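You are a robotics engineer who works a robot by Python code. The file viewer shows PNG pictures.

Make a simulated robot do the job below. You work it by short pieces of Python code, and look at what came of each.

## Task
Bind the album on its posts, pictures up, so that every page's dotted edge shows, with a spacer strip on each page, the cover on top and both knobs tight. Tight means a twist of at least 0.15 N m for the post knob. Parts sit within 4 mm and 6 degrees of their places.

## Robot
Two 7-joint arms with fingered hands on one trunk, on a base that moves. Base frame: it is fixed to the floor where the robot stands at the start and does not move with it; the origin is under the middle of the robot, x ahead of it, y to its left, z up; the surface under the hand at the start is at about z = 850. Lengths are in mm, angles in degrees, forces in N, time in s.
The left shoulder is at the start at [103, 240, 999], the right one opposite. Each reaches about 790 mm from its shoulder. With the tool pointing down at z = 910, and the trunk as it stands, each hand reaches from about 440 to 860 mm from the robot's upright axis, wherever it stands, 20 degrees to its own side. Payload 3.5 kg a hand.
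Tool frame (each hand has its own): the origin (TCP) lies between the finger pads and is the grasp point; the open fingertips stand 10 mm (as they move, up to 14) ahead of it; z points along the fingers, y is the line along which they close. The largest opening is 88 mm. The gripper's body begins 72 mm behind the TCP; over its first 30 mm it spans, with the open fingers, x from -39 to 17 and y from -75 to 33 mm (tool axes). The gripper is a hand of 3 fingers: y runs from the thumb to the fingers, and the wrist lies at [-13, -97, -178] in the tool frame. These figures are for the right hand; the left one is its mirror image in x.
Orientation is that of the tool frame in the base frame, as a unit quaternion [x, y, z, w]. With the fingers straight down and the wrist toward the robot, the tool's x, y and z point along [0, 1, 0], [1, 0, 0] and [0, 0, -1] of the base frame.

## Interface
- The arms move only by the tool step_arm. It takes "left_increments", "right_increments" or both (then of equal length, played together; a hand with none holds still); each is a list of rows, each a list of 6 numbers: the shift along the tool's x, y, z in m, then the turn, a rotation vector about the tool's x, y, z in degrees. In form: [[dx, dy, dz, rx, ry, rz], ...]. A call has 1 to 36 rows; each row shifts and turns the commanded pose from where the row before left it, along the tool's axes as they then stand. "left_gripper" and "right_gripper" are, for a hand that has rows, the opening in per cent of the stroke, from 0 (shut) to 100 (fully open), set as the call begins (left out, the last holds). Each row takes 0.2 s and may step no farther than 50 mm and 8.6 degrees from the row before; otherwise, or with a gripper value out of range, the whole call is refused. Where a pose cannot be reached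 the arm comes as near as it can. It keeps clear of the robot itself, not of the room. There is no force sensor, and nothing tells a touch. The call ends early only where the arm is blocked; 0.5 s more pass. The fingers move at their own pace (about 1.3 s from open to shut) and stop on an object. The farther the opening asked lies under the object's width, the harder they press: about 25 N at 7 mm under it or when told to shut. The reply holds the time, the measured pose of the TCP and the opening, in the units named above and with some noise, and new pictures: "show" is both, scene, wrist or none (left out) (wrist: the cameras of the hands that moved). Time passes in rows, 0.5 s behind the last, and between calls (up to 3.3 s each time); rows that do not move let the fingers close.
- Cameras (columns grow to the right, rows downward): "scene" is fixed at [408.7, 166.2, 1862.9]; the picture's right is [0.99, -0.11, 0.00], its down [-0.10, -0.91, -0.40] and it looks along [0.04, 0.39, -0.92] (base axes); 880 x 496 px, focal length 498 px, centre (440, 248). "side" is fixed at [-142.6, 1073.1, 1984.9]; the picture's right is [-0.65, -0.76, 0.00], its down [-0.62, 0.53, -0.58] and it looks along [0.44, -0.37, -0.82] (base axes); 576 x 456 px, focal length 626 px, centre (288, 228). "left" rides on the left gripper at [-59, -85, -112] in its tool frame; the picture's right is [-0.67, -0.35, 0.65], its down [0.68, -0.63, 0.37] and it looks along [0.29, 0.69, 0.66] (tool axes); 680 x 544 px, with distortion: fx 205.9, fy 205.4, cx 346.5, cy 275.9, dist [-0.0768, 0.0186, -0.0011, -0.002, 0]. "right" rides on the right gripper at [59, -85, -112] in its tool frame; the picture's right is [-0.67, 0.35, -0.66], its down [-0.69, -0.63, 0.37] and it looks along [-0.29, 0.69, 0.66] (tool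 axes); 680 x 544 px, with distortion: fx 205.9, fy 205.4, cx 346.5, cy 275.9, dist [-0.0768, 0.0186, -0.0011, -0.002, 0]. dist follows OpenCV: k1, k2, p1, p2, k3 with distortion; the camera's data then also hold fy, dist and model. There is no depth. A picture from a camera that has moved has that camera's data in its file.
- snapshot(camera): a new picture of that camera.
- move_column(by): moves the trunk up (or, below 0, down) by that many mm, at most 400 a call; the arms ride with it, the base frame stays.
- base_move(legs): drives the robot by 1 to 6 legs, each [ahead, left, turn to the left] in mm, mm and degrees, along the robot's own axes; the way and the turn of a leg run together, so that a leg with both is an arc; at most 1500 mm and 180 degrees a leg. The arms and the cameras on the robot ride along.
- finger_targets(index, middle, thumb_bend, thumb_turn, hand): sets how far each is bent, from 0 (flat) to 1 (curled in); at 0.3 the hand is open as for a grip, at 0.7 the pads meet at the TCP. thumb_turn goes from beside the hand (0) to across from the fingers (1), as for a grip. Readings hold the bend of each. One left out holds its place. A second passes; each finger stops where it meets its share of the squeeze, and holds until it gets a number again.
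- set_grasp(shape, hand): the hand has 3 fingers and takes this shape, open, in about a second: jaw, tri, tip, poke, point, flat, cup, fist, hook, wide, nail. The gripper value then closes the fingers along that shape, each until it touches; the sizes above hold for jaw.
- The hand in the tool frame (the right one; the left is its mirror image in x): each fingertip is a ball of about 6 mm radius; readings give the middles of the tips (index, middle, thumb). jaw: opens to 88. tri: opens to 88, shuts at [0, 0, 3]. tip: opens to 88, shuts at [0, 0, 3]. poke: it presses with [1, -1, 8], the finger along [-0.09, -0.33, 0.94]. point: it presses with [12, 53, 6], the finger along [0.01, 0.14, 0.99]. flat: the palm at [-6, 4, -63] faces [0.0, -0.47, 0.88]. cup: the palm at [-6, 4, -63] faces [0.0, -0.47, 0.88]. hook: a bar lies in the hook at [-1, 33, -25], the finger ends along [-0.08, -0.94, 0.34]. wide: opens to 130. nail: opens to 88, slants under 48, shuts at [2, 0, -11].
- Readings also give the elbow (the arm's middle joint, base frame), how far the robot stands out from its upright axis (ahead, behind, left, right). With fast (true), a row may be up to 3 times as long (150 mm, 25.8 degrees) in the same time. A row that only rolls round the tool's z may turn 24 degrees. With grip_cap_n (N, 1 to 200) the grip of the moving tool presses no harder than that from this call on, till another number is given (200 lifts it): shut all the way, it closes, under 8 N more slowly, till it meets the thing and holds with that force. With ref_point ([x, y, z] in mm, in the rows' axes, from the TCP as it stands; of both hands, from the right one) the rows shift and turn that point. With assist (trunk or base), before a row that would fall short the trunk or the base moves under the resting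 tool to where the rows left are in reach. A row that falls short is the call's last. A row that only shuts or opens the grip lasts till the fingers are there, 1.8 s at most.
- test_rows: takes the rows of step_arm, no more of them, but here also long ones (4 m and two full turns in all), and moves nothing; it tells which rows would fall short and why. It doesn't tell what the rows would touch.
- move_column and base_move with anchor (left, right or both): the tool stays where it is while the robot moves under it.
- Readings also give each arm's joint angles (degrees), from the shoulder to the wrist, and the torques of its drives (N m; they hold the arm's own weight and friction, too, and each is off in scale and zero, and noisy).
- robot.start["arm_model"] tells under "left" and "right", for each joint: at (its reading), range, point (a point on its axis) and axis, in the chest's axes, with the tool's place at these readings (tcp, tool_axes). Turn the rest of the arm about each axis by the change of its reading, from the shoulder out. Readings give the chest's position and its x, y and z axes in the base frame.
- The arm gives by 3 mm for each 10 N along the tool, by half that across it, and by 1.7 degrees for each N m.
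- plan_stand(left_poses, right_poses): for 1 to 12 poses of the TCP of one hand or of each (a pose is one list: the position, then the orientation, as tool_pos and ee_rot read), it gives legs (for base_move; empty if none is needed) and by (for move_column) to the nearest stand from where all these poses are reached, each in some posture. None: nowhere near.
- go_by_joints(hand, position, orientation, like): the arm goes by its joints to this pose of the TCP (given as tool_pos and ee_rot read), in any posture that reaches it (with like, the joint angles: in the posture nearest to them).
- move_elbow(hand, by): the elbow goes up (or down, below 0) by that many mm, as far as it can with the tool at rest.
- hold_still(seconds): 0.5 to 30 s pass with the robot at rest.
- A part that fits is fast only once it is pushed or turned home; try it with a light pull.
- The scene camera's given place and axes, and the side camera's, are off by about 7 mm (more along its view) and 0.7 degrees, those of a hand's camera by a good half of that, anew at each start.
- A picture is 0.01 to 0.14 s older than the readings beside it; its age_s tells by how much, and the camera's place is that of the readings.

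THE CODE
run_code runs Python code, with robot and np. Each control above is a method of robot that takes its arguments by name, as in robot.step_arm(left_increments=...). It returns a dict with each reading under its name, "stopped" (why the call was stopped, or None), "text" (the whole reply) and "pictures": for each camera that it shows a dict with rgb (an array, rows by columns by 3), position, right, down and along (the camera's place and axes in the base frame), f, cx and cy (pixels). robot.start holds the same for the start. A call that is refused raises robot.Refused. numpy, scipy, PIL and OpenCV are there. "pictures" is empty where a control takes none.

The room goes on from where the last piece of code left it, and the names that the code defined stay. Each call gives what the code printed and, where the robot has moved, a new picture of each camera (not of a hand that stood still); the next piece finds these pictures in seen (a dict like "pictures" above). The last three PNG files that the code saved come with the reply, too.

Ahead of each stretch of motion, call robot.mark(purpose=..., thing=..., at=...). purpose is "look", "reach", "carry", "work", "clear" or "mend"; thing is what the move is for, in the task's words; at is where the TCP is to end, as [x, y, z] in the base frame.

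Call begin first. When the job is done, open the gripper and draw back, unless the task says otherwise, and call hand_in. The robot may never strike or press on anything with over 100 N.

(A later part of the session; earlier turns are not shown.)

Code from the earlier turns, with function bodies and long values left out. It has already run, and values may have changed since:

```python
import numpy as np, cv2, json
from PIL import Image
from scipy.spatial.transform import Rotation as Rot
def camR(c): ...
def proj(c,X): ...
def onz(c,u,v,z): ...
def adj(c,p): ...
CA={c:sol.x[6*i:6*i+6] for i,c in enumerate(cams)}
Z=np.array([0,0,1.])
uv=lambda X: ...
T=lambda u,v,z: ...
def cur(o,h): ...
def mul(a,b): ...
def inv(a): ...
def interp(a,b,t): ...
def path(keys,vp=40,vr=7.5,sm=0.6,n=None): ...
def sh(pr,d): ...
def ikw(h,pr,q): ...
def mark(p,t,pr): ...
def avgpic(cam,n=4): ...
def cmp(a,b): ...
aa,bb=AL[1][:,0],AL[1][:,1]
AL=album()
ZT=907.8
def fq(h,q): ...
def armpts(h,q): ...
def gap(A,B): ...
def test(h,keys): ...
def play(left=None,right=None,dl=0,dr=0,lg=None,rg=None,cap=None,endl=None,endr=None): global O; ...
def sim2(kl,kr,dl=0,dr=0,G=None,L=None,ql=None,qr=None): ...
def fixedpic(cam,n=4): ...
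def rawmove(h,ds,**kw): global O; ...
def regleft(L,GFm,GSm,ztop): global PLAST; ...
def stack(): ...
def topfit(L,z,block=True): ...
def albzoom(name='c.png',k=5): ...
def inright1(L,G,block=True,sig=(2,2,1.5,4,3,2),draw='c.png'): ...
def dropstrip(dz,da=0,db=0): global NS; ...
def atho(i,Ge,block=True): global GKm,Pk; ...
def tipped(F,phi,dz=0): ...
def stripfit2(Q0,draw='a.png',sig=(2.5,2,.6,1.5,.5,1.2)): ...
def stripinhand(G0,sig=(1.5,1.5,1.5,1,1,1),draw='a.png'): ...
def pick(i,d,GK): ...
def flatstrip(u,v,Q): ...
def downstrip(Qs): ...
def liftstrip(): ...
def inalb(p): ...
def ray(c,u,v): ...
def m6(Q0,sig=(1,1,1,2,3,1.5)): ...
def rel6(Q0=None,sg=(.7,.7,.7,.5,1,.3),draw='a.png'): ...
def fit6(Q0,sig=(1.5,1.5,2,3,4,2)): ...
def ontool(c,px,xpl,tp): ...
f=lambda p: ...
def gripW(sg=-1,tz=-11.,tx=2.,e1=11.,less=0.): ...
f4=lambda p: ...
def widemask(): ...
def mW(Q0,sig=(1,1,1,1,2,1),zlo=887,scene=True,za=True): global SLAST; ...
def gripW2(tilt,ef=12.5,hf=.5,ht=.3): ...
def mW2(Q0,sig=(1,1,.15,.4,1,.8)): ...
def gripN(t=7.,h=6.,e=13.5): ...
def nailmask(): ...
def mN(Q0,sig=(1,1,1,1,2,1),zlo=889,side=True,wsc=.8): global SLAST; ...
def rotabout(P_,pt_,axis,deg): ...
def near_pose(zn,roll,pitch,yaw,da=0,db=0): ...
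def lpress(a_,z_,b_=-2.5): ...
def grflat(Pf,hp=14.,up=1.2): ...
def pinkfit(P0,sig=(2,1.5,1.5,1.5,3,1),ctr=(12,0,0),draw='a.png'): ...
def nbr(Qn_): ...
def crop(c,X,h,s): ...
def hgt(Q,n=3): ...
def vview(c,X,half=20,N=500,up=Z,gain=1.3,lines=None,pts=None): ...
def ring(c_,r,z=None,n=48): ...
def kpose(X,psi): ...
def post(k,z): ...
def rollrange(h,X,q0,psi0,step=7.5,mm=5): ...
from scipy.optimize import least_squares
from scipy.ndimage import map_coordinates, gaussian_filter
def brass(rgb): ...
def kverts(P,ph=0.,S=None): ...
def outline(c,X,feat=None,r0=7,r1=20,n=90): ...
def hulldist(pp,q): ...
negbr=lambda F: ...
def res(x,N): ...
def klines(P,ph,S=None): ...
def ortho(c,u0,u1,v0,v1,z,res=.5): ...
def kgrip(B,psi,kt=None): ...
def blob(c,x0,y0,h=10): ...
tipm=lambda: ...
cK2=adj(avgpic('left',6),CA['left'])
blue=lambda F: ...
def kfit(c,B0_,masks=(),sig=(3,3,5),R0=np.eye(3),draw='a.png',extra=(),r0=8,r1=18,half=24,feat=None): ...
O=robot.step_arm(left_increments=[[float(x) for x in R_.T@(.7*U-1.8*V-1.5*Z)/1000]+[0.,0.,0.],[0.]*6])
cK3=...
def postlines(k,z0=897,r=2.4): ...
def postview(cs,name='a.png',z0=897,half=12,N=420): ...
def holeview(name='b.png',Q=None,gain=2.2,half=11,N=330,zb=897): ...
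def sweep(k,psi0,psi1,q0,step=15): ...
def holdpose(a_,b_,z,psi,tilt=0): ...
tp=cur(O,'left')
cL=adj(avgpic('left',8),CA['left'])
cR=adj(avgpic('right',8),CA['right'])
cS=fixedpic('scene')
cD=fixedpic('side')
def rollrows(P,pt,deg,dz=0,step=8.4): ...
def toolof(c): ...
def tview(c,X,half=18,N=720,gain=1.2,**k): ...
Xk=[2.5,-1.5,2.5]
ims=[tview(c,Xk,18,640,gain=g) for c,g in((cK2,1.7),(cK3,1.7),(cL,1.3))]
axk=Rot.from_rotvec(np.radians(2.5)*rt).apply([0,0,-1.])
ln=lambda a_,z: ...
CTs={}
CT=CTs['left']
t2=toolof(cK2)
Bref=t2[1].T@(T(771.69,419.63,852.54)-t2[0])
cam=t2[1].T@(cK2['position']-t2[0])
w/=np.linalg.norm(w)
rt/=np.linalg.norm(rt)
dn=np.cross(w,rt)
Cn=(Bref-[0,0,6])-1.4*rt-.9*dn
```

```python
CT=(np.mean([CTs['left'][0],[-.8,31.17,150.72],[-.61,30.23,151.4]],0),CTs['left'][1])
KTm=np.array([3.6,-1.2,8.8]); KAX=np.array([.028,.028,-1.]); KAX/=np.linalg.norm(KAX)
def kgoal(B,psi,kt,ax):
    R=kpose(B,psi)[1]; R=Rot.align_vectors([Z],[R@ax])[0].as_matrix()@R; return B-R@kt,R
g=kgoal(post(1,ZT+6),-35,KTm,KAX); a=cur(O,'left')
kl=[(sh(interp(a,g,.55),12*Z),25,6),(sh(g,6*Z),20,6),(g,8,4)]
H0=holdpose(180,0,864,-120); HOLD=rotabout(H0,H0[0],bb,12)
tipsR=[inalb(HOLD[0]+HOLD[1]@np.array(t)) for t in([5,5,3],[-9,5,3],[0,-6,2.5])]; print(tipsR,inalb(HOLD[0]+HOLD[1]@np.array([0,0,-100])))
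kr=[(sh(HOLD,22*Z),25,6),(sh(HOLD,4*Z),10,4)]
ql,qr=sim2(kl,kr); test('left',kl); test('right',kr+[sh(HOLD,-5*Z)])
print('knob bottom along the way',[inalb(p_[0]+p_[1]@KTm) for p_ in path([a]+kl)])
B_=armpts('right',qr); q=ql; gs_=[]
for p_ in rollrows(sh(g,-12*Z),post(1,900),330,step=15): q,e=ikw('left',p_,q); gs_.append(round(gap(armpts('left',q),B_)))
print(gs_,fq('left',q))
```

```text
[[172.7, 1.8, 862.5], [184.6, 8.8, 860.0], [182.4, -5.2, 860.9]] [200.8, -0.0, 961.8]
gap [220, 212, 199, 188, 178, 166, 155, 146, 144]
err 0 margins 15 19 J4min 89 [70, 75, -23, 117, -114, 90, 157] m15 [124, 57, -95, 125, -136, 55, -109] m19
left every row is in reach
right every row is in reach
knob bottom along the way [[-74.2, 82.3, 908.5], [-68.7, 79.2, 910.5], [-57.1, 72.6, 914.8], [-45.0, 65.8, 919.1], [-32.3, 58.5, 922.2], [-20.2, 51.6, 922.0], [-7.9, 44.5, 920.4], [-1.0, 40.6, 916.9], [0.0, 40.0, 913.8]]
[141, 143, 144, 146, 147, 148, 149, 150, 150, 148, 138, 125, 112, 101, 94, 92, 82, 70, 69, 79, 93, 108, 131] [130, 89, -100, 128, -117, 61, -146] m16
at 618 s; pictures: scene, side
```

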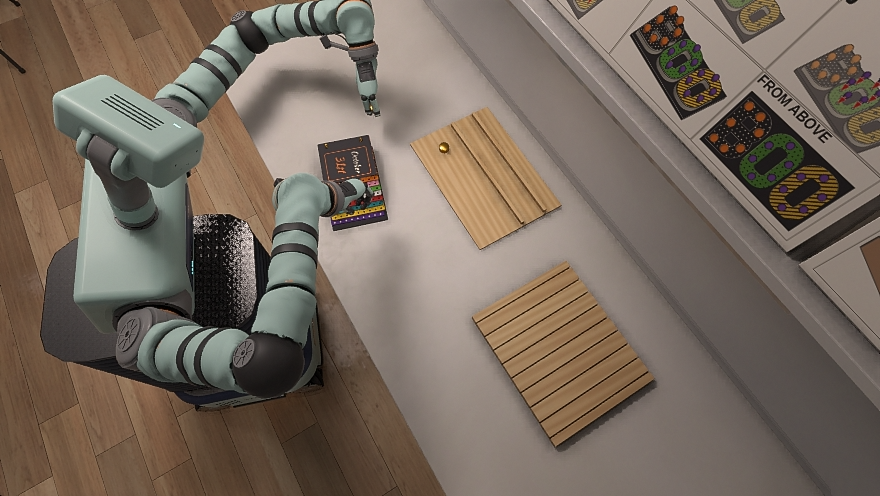

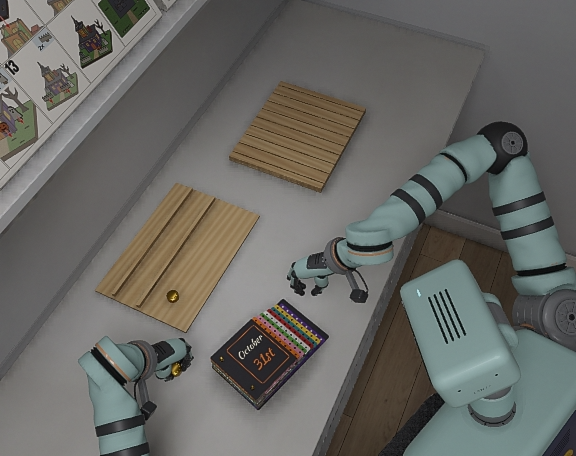

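```python
H0=holdpose(182,0,864,-120); HOLD=rotabout(H0,H0[0],bb,12)
kr=[(sh(HOLD,22*Z),25,6),(sh(HOLD,4*Z),10,4)]
mark('carry','knob',kgoal(post(1,902),-35,KTm,KAX))
play(left=kl,right=kr,rg=0); print(O['left_fingertips'],O['right_fingertips'],O['left_joint torques'],O['right_joint torques']); print([l for l in O['text'].split('\n') if 'allow' in l])
def kviews(k,name='a.png',half=26,N=480,B=None,n=6,z=908):
    global cL,cR,cS,cD
    cL=adj(avgpic('left',n),CA['left']); cR=adj(avgpic('right',n),CA['right']); cS=fixedpic('scene'); cD=fixedpic('side')
    t=toolof(cL); B=t[0]+t[1]@KTm if B is None else B; ll=klines((B,np.eye(3)),0)+[ring(post(k,ZT),2.4),ring(post(k,899.6),3.2)]
    Image.fromarray(np.vstack([np.hstack([vview(c,post(k,z),half,N,gain=1.4,lines=ll if j else None) for c in(cL,cR,cS,cD)]) for j in(0,1)])).save(name); print('knob by hand pose',inalb(B))
kviews(1,z=912)
```

```text
t=620.3 left rows 8/8 err [-0.2 -1.4 -0.7] [ 0.1 -0.2 -0.1] open 12.4 q [70, 75, -23, 118, -114, 90, 157]
t=620.3 right rows 6/8 err [ 1.1 -0.9 -0.1] [0.3 0.  0. ] open 0.0 q [124, 58, -94, 126, -136, 56, -110]
[[-5.4, 11.2, 4.2], [9.7, 12.8, 3.9], [-0.9, -15.8, 2.0]] [[0.8, 3.7, 3.4], [-9.7, 2.6, 3.2], [-3.5, -0.3, 2.1]] [9.27, 7.58, 6.32, 0.26, 0.02, -0.31, 0.05] [16.5, 4.56, 3.42, -0.23, -0.24, -0.19, 0.08]
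["left joints allow a turn about the tool's z of: [340.0, -30.0]", "right joints allow a turn about the tool's z of: [340.0, -30.0]"]
knob by hand pose [1.5, 39.6, 914.1]
at 620 s; pictures: scene, right, left, side, a.png
```

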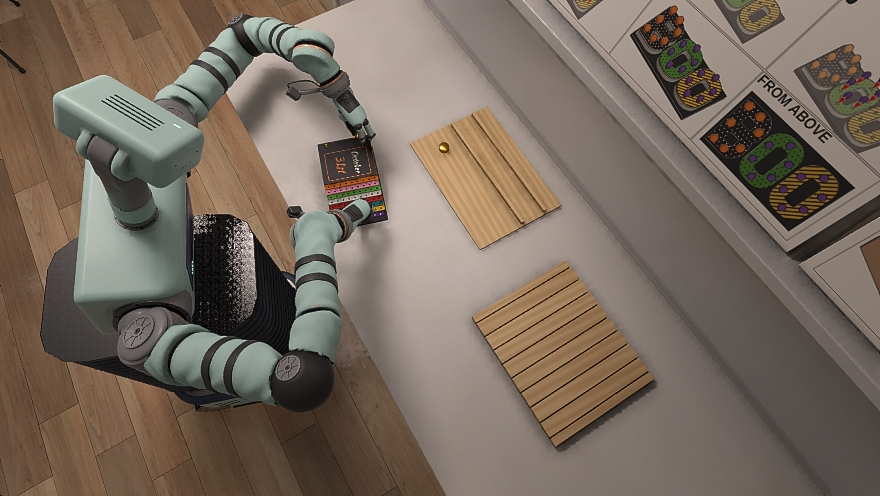

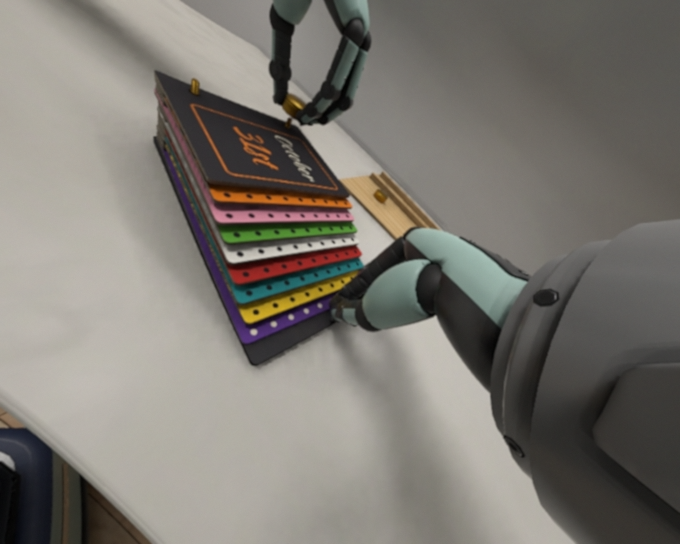

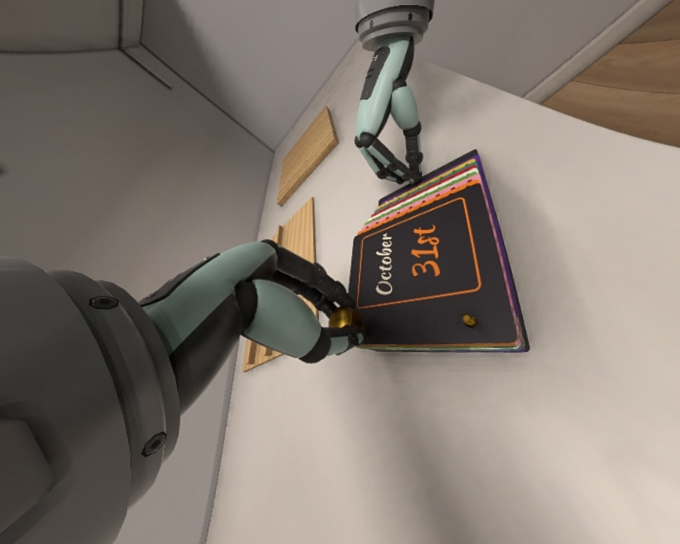

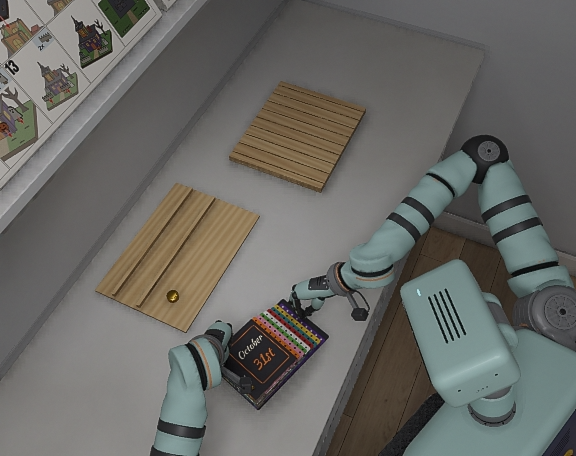

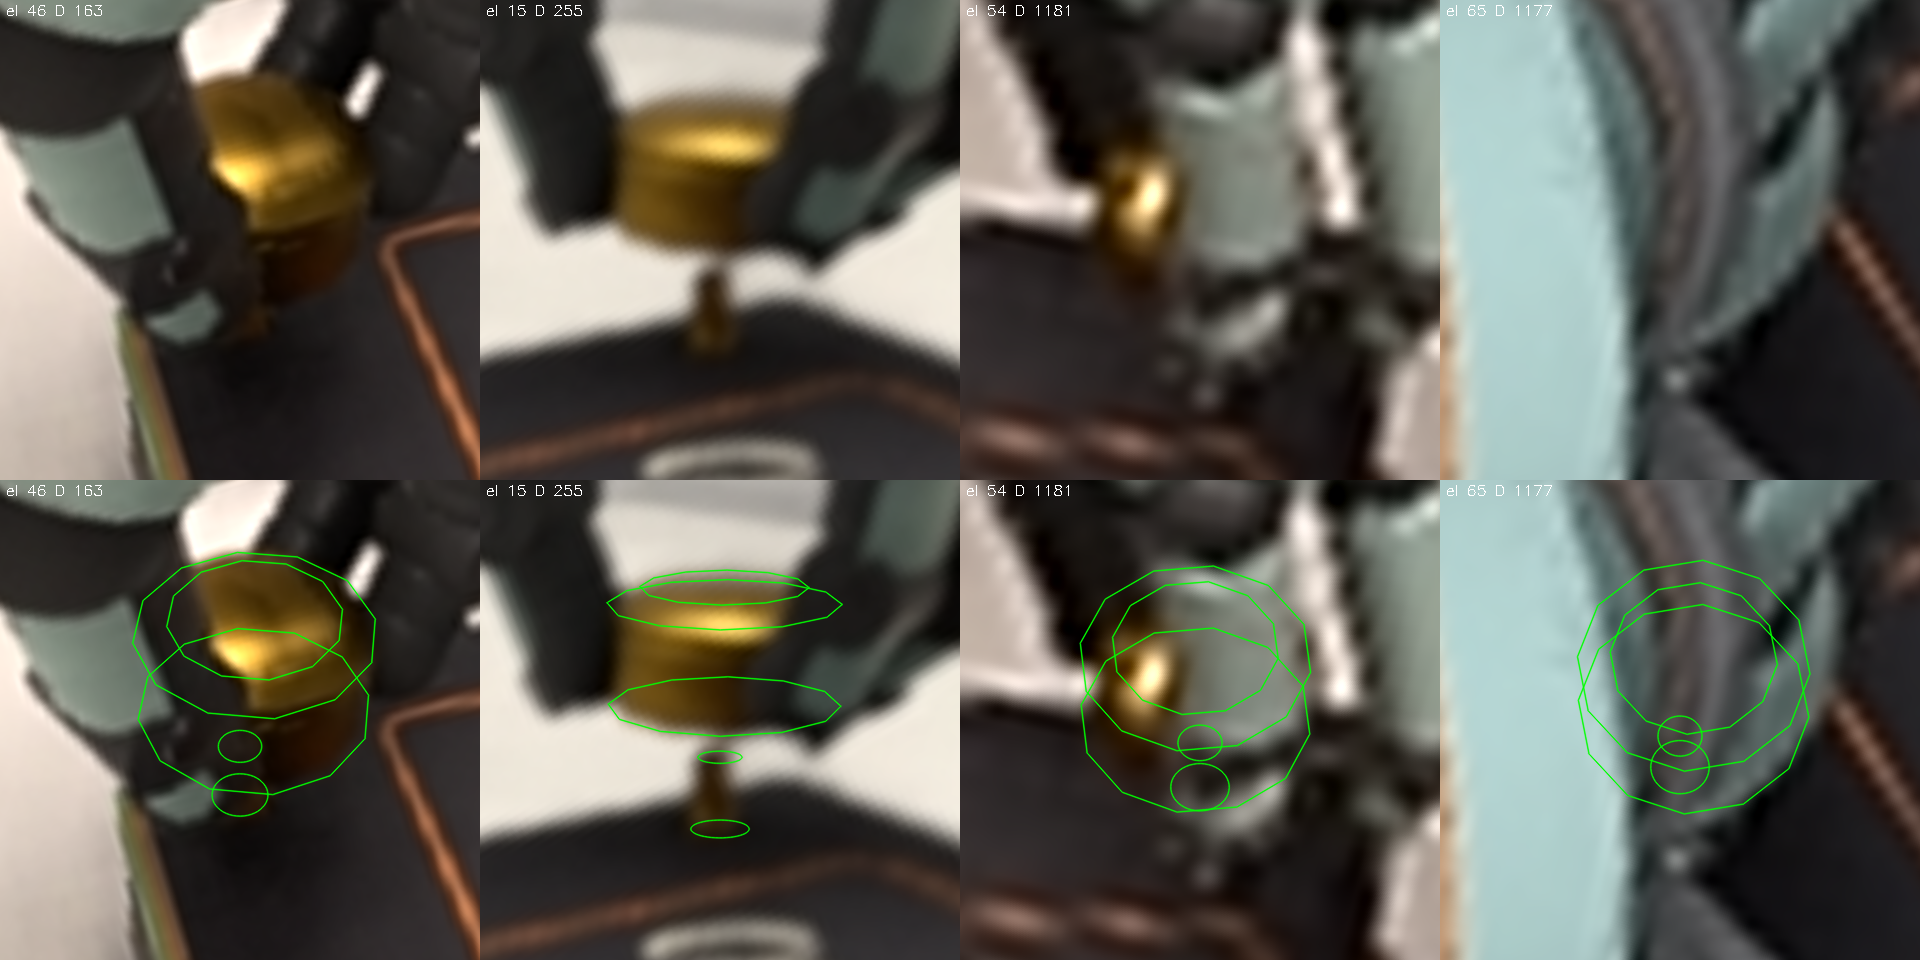

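```python
cRef=PLAST['views'][0][0]; ZC=899.6
def ridge(c,P,nrm,h=3.,feat=lambda F:F[...,0]-F[...,2]):
    F=feat(c['rgb'].astype(np.float32)); t=np.arange(-h,h+.01,.1); out=[]
    for p_ in P:
        px=proj(c,p_+t[:,None]*nrm); v=map_coordinates(F,[px[:,1],px[:,0]],order=1,mode='nearest'); lo=max(v[:4].mean(),v[-4:].mean()); wv=np.clip(v-lo-.25*(v.max()-lo),0,None)
        out.append(((wv@t)/(wv.sum()+1e-6),v.max()-lo))
    return np.array(out)
def A3(a_,b_,z=None): return AL[0]+np.multiply.outer(a_,aa)+np.multiply.outer(b_,bb)+(ZC if z is None else z)*Z
im=np.hstack([np.clip(cv2.remap(c['rgb'].astype(np.float32),*[m for m in proj(c,A3(*np.meshgrid(np.arange(-20,105,.2),np.arange(66,-66,-.2))).reshape(-1,3)).reshape(660,625,2).astype(np.float32).transpose(2,0,1)],cv2.INTER_CUBIC)*1.3,0,255).astype(np.uint8) for c in(cRef,cL,cR)])
Image.fromarray(im).save('a.png')
```

```text
at 620 s; pictures: a.png
```

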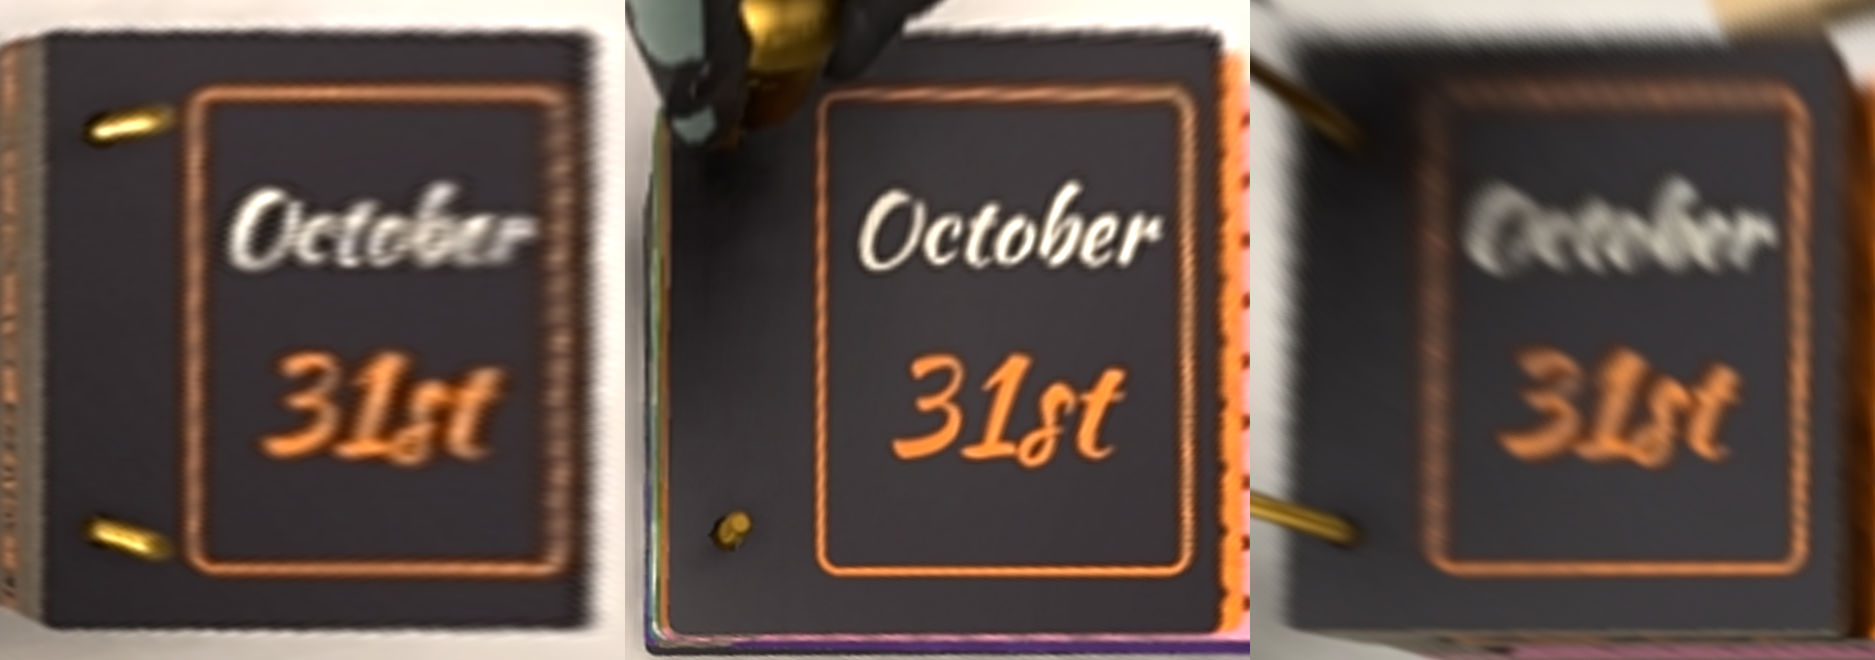

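```python
tb=np.linspace(-40,40,17); ta=np.linspace(26,85,13)
def frameP(F):  # F: a1,a2,b1,b2,yaw(rad)
    y=F[4]; return [(A3(F[0]-y*tb,tb),aa),(A3(F[1]-y*tb,tb),aa),(A3(ta,F[2]+y*(ta-55)),bb),(A3(ta,F[3]+y*(ta-55)),bb)]
F_=np.array([19.2,91.8,-47.5,47.3,0.])
for it in range(3):
    rs=[ridge(cRef,P,n_,h)[:,0] for (P,n_),h in zip(frameP(F_),(3.5,5,3.5,3.5))]
    F_[:4]+=[np.median(r) for r in rs]; F_[4]+=np.mean([-np.polyfit(tb,rs[0],1)[0],np.polyfit(ta,rs[2],1)[0],np.polyfit(ta,rs[3],1)[0]])
print(F_.round(3)); FR=F_.copy()
def regcov(c,sig=(2,2,2,.25,.25,.25),h=3.5,verbose=True):
    """the camera's pose refined on the cover's orange frame"""
    c0=c; ctr=A3(np.array(40.),np.array(0.))
    def mk(x):
        R=Rot.from_rotvec(np.radians(x[3:])).as_matrix(); return dict(c0,position=c0['position']+x[:3],right=R@c0['right'],down=R@c0['down'],along=R@c0['along'])
    x=np.zeros(6)
    for it in range(4):
        cc=mk(x); ob=[]
        for P,n_ in frameP(FR):
            mmpx=1/np.linalg.norm(proj(cc,P+n_)-proj(cc,P),axis=1); r=ridge(cc,P,n_,max(h,2.6*mmpx.max())); ok=(r[:,1]>.35*np.median(r[:,1]))&(r[:,1]>12)
            ob.append((proj(cc,P+r[:,:1]*n_)[ok],P[ok],n_,mmpx[ok]))
        def f(x):
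            cc=mk(x); return np.r_[np.concatenate([np.array([(onz(cc,q[0],q[1],ZC)-p_)@n_ for q,p_ in zip(px,P)])/(.2*m) for px,P,n_,m in ob if len(px)]),x/np.array(sig)]
        r=least_squares(f,x,loss='soft_l1'); x=r.x
    if verbose: print('  cam shift',(x[:3]@AL[1]).round(2),'rot',x[3:].round(2),'n',[len(o[0]) for o in ob],'rms px',(.2*np.sqrt(np.median(f(x)[:-6]**2))).round(2))
    return mk(x)
cLr=regcov(cL); cRr=regcov(cR,sig=(3,3,3,.4,.4,.4)); _=regcov(cRef)
D=mul((cLr['position'],camR(cLr)),inv((cL['position'],camR(cL)))); t=toolof(cLr); B=t[0]+t[1]@KTm; print('knob',inalb(B))
Image.fromarray(np.vstack([np.hstack([vview(c,post(k,z),hf,480,gain=1.8,lines=[ring(post(k,ZT),2.4),ring(post(k,ZC),3.2)]+klines((B,np.eye(3)),0) if j else None) for c,k,z,hf in((cLr,0,903,9),(cRr,0,903,9),(cLr,1,913,18),(cRr,1,913,18))]) for j in(0,1)])).save('a.png')
```

```text
[ 18.72  92.42 -47.7   47.55  -0.  ]
  cam shift [-1.32  1.27 -0.06] rot [-0.39  0.26 -0.12] n [17, 17, 13, 13] rms px 0.04
  cam shift [ 3.38 -0.37  0.35] rot [ 0.1   0.08 -0.  ] n [9, 17, 13, 9] rms px 0.05
  cam shift [-0.01  0.41  0.11] rot [ 0.02  0.11 -0.04] n [17, 17, 13, 13] rms px 0.03
knob [1.1, 40.2, 913.6]
at 620 s; pictures: a.png
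```

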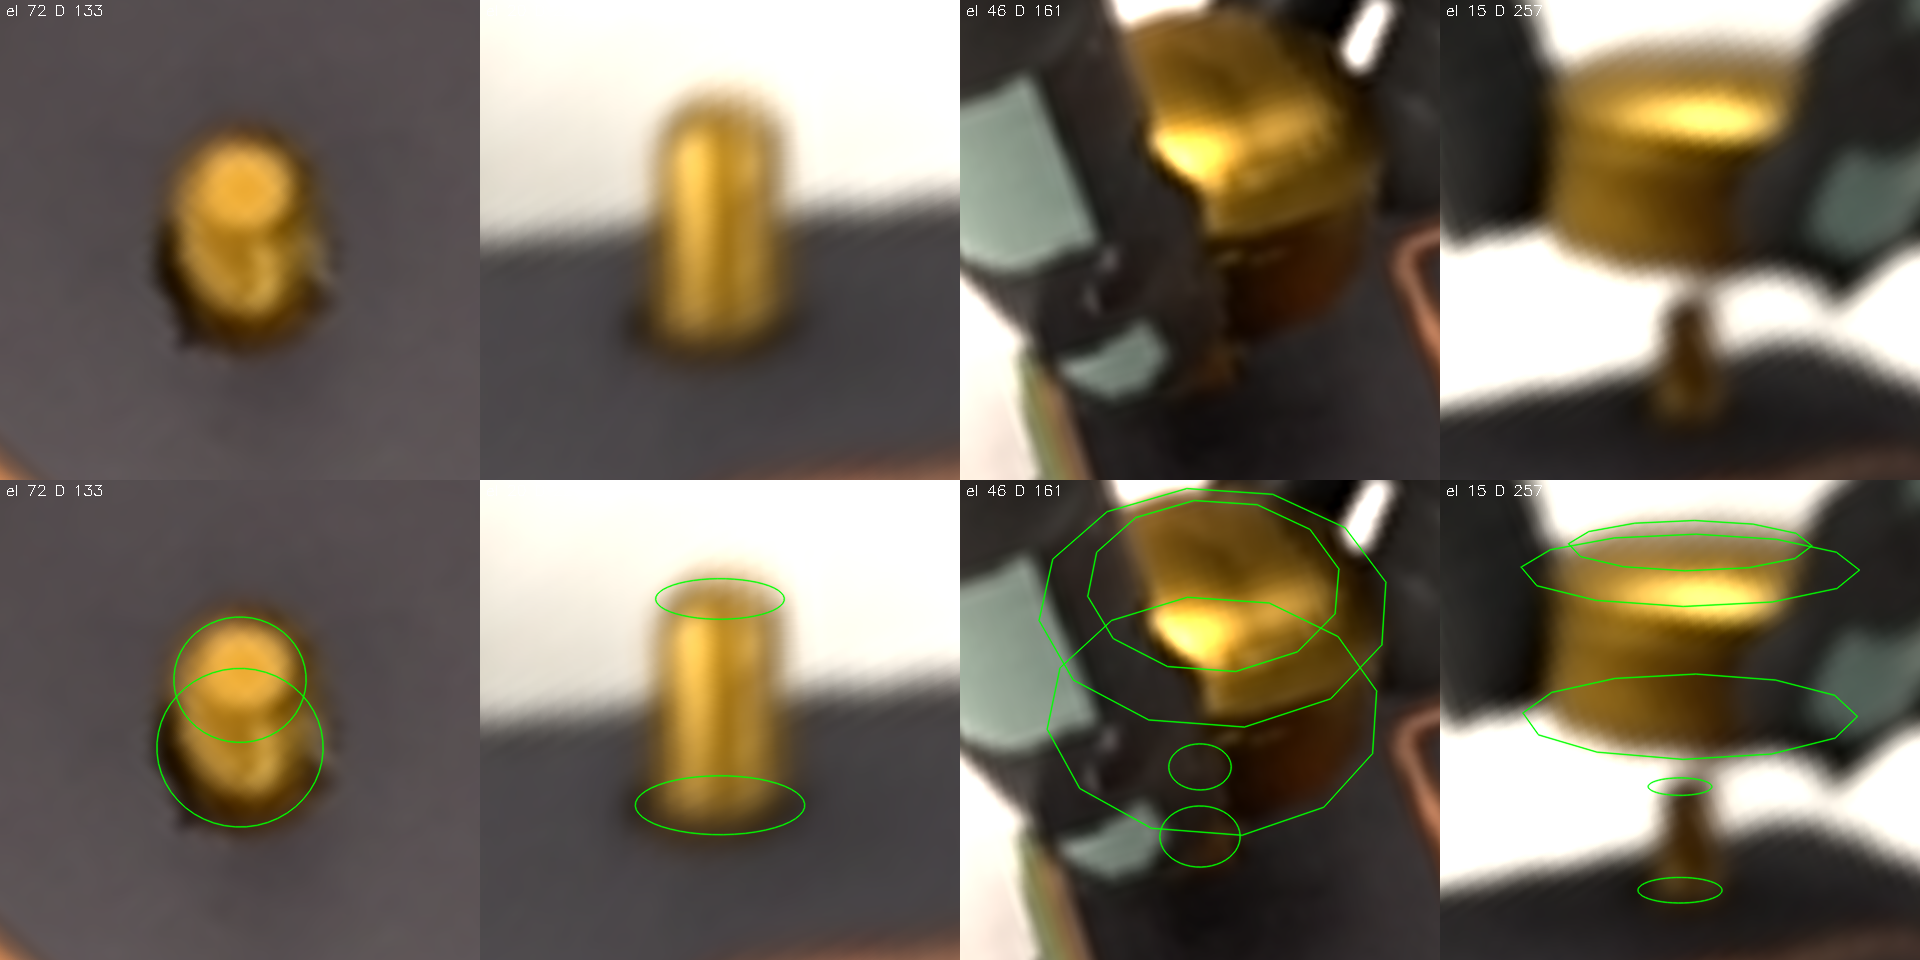

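```python
def both(dl,dr):
    global O
    n=max(len(dl),len(dr)); a={h:cur(O,h) for h in('left','right')}; kw={}
    for h,ds in(('left',dl),('right',dr)):
        if ds: kw[h+'_increments']=[[float(x) for x in a[h][1].T@np.array(d)/1000]+[0.,0.,0.] for d in ds]+[[0.]*6]*(n-len(ds))
    O=robot.step_arm(**kw); print(O['t'],O['stopped'],{h:((cur(O,h)[0]-a[h][0])@AL[1]).round(1).tolist() for h in a})
print(inalb(cur(O,'right')[0]))
both([-.85*aa-.85*bb-2*Z,-1.8*Z],[-3*Z,-2*Z,-1.5*Z,-1*Z])
print(inalb(cur(O,'right')[0]),O['right_fingertips'],O['right_joint torques'],O['left_fingertips'])
def sideprof(c,X,zs,half=18,feat=lambda F:F[...,2]):
    w=X-c['position']; r=np.cross(w,Z); r/=np.linalg.norm(r); t=np.arange(-half,half,.05); F=feat(c['rgb'].astype(np.float32))
    out=[]
    for z in zs:
        px=proj(c,np.r_[X[:2],z]+t[:,None]*r); out.append(map_coordinates(F,[px[:,1],px[:,0]],order=3,mode='nearest'))
    return t,np.array(out),r
def kmeasure(k,name='a.png',gain=1.25,z=910,hf=18,n=8):
    global cL,cR,cLr,cRr
    cL=adj(avgpic('left',n),CA['left']); cR=adj(avgpic('right',n),CA['right']); cLr=regcov(cL); cRr=regcov(cR,sig=(3,3,3,.4,.4,.4))
    t=toolof(cLr); B=t[0]+t[1]@KTm; print('knob by hand',inalb(B))
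    ll=[ring(post(k,ZT),2.4),ring(post(k,ZC),3.2)]+klines((B,np.eye(3)),0)
    Image.fromarray(np.vstack([np.hstack([vview(c,post(k,z),hf,620,gain=g,lines=ll if j else None) for c,g in((cLr,gain*1.7),(cRr,gain))]) for j in(0,1)])).save(name); return B
B=kmeasure(1)
```

```text
[182.5, 1.3, 867.9]
621.8 None {'left': [-1.6, -0.4, -4.3], 'right': [-0.2, -0.1, -3.8]}
[182.3, 1.2, 864.1] [[1.8, 3.2, 2.6], [-9.2, 1.8, 2.8], [-4.2, -0.2, 0.9]] [10.82, 0.71, 0.32, 0.7, 1.02, 0.33, -0.05] [[-6.6, 10.9, 2.7], [9.7, 12.8, 3.9], [-0.9, -15.8, 2.0]]
  cam shift [-0.76  1.38  0.13] rot [-0.48  0.26 -0.15] n [17, 17, 13, 13] rms px 0.04
  cam shift [ 1.49 -0.89  0.21] rot [0.09 0.12 0.09] n [8, 17, 13, 7] rms px 0.04
knob by hand [0.5, 39.3, 908.9]
at 622 s; pictures: scene, right, left, side, a.png
```

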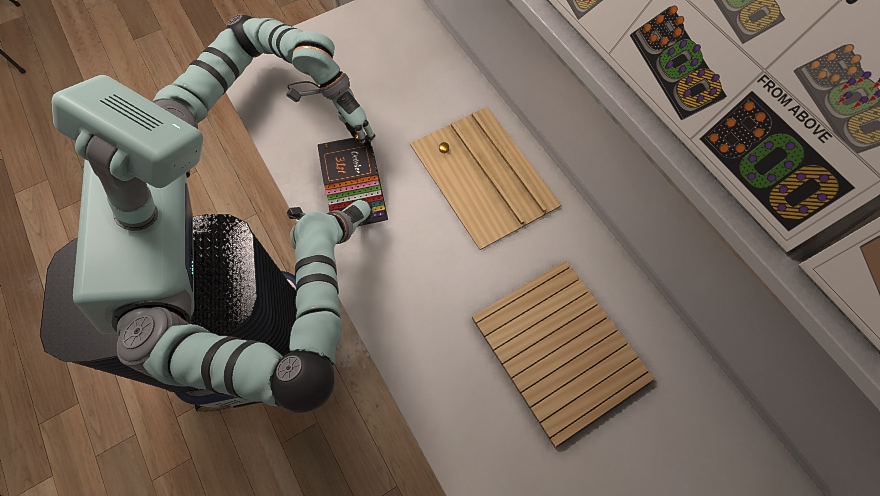

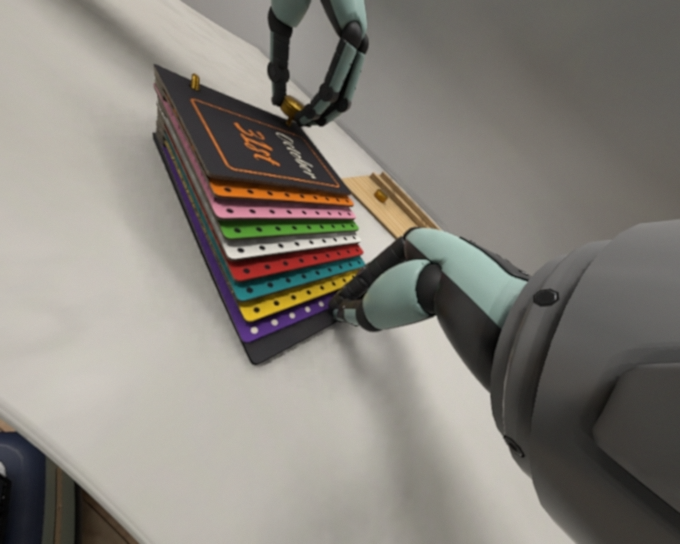

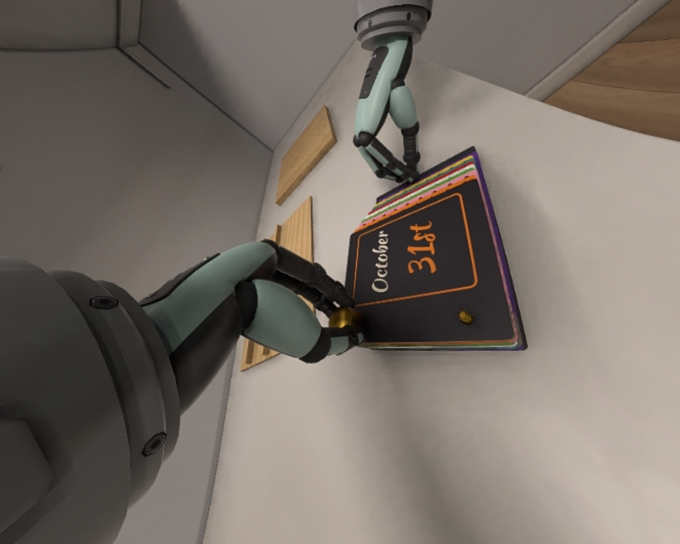

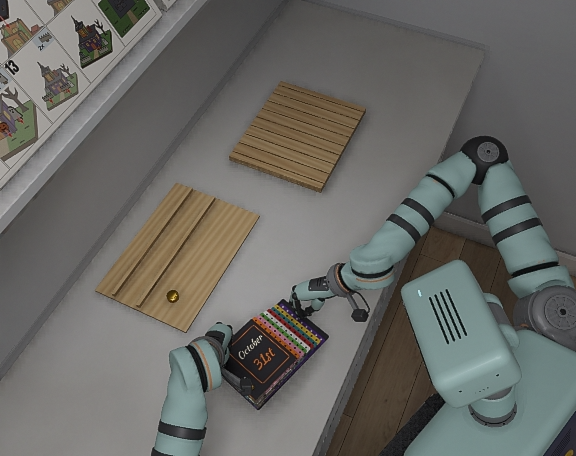

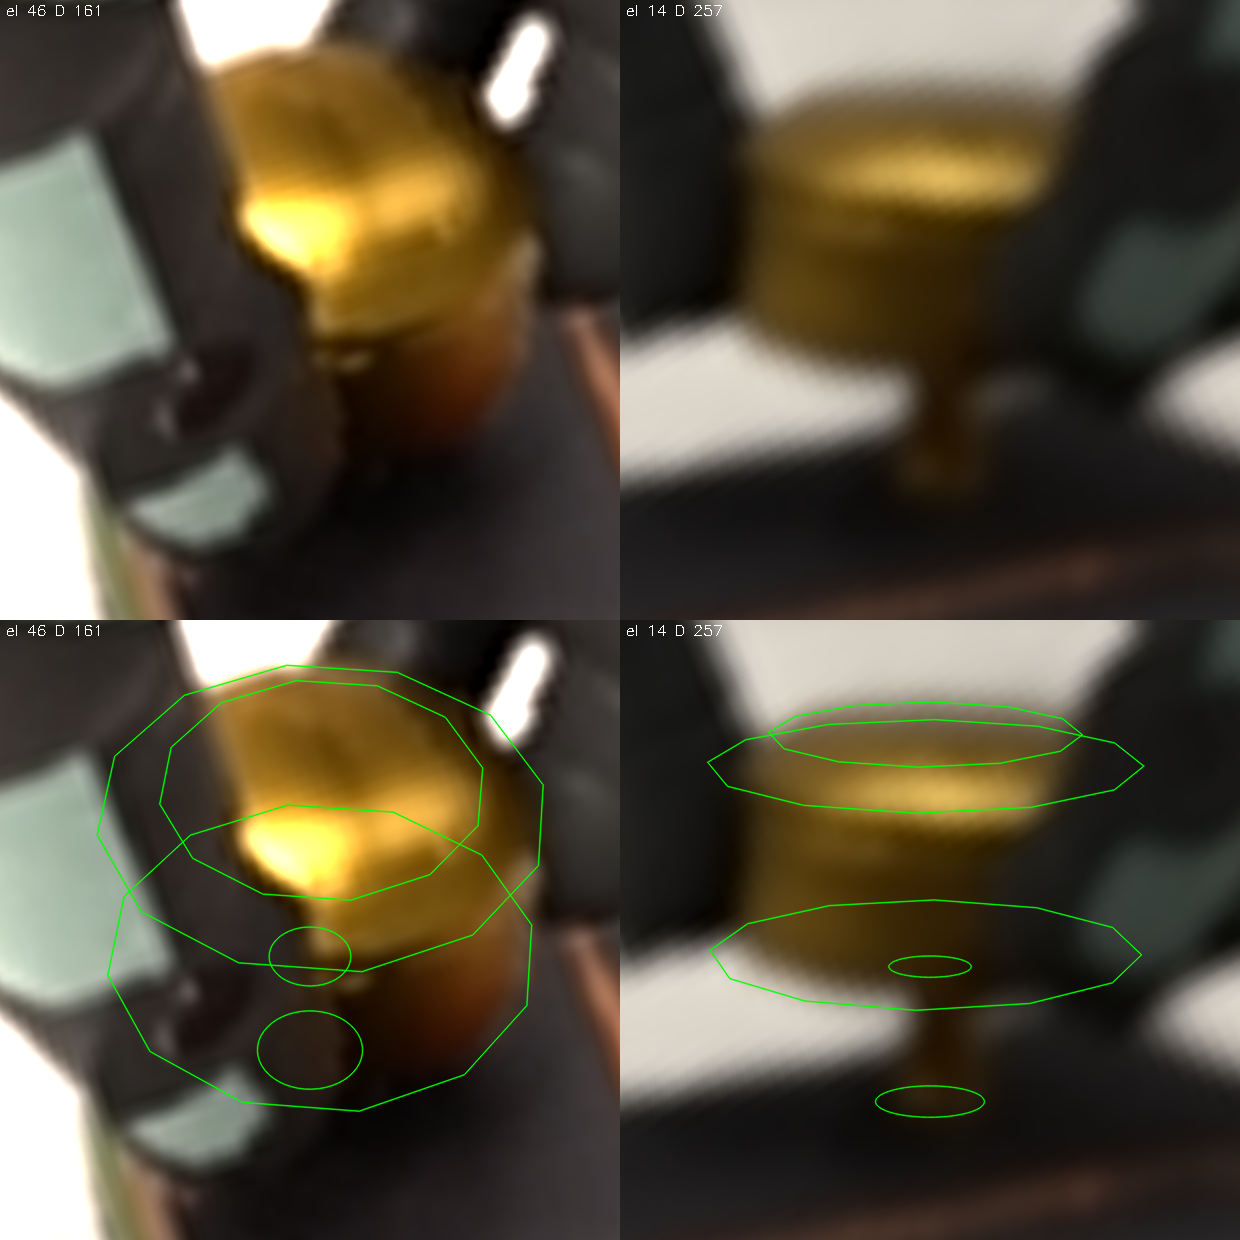

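```python
print(O['left_joint torques'])
rawmove('left',[-.45*aa+.6*bb-.6*Z,-1.4*Z,-1.5*Z,-1.5*Z]); print(O['left_fingertips'],O['left_joint torques'])
B=kmeasure(1,z=907)
```

```text
[10.05, 6.82, 6.01, 0.11, -0.05, -0.3, 0.08]
t=623.2 None moved [ 0.2  0.1 -4.1]
[[-6.6, 10.9, 2.7], [10.2, 11.7, 4.0], [-0.9, -15.8, 2.0]] [9.19, 7.42, 6.2, -0.44, -0.46, -0.51, 0.02]
  cam shift [-0.22  0.92  0.3 ] rot [-0.51  0.33  0.06] n [16, 17, 13, 12] rms px 0.05
  cam shift [ 1.72 -0.74  0.14] rot [0.09 0.13 0.21] n [9, 17, 13, 8] rms px 0.04
knob by hand [0.1, 39.8, 904.0]
at 623 s; pictures: scene, left, side, a.png
```

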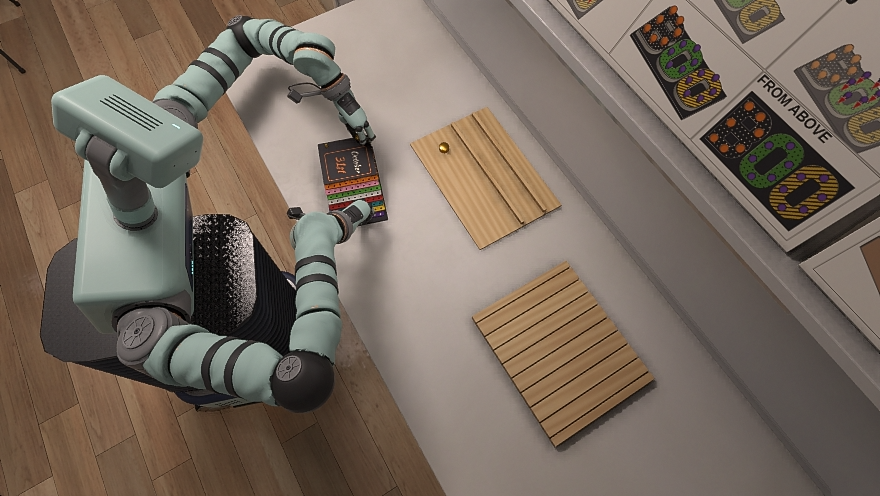

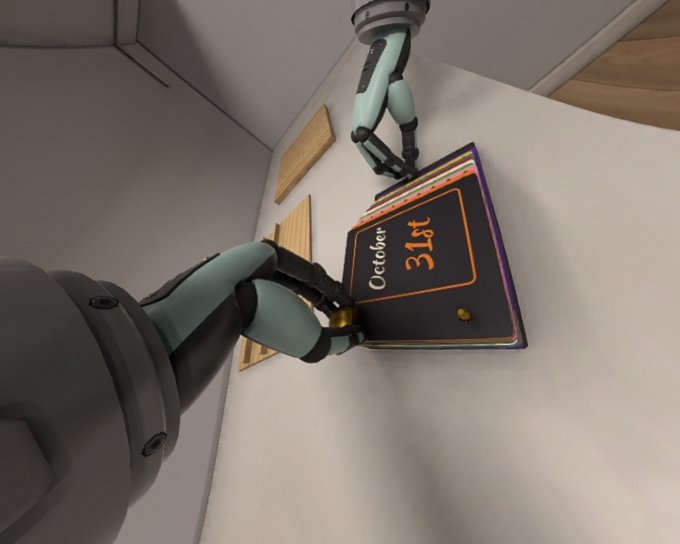

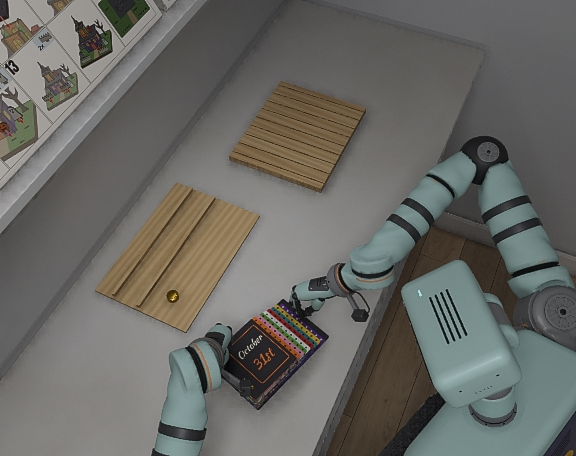

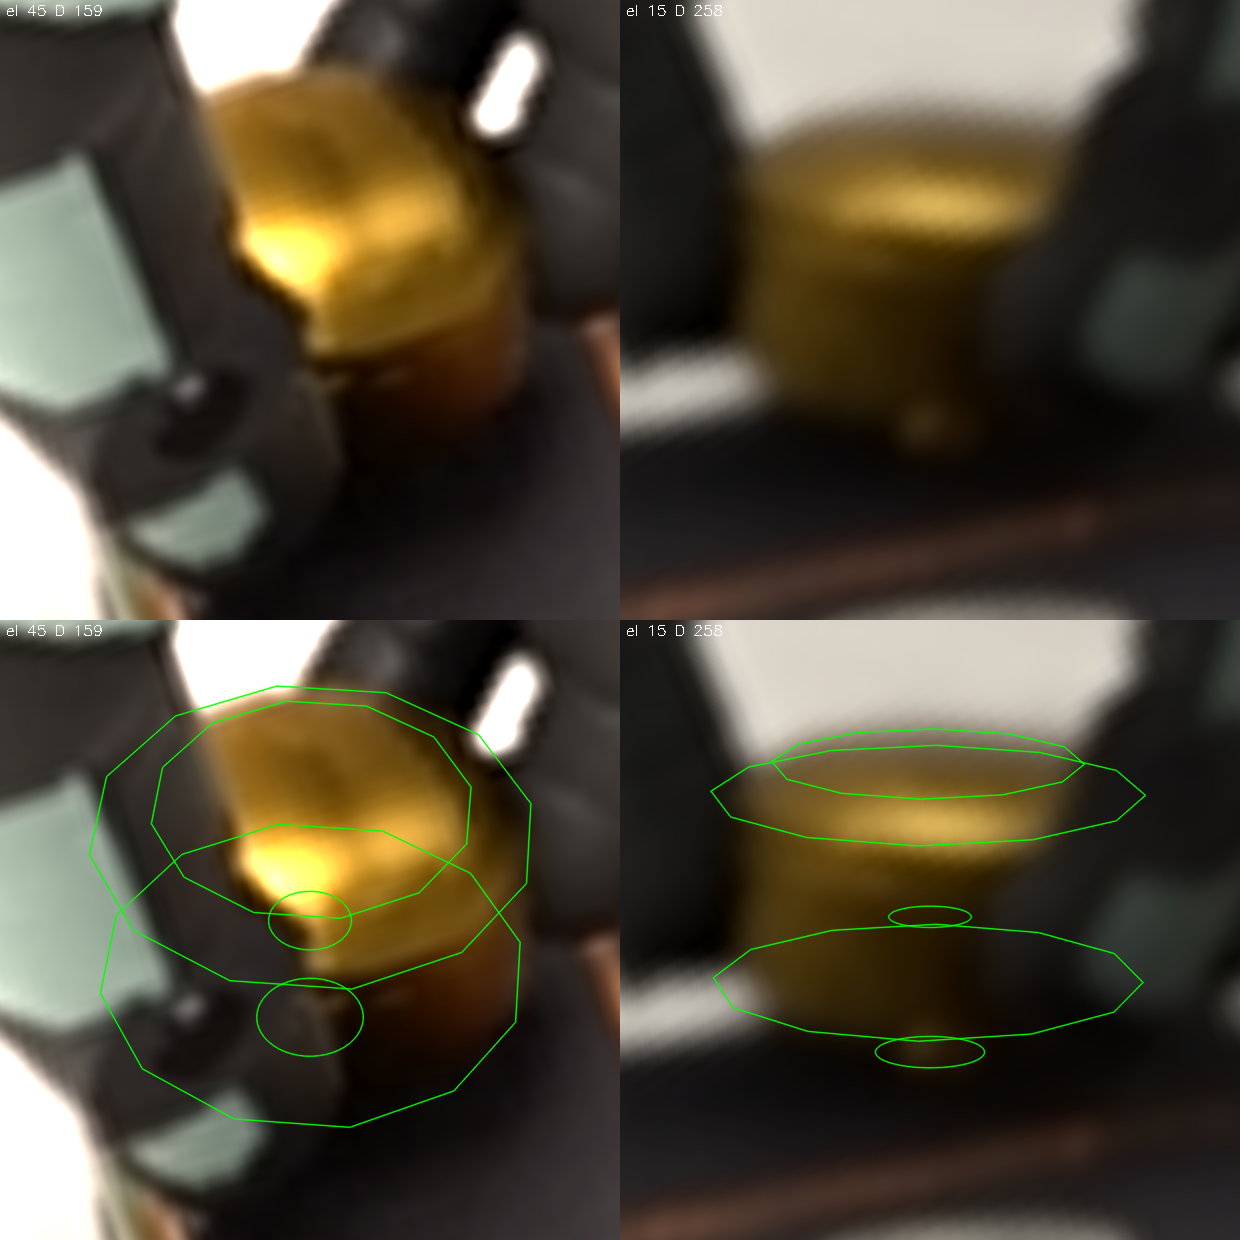

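```python
rawmove('left',[-1.3*Z,-1.2*Z]); print(O['left_fingertips'],O['left_joint torques'])
B=kmeasure(1,z=907)
```

```text
t=624.2 None moved [ 0.3  0.1 -1.2]
[[-5.0, 9.5, 3.4], [9.4, 12.1, 4.3], [-1.3, -15.0, 3.0]] [9.55, 8.17, 6.72, -0.18, -0.44, -0.61, 0.04]
  cam shift [-0.16  1.35  0.29] rot [-0.49  0.32  0.05] n [16, 17, 13, 12] rms px 0.05
  cam shift [ 1.97 -0.67 -0.05] rot [0.11 0.13 0.35] n [9, 17, 13, 6] rms px 0.05
knob by hand [0.8, 39.3, 902.1]
at 625 s; pictures: scene, side, a.png
```

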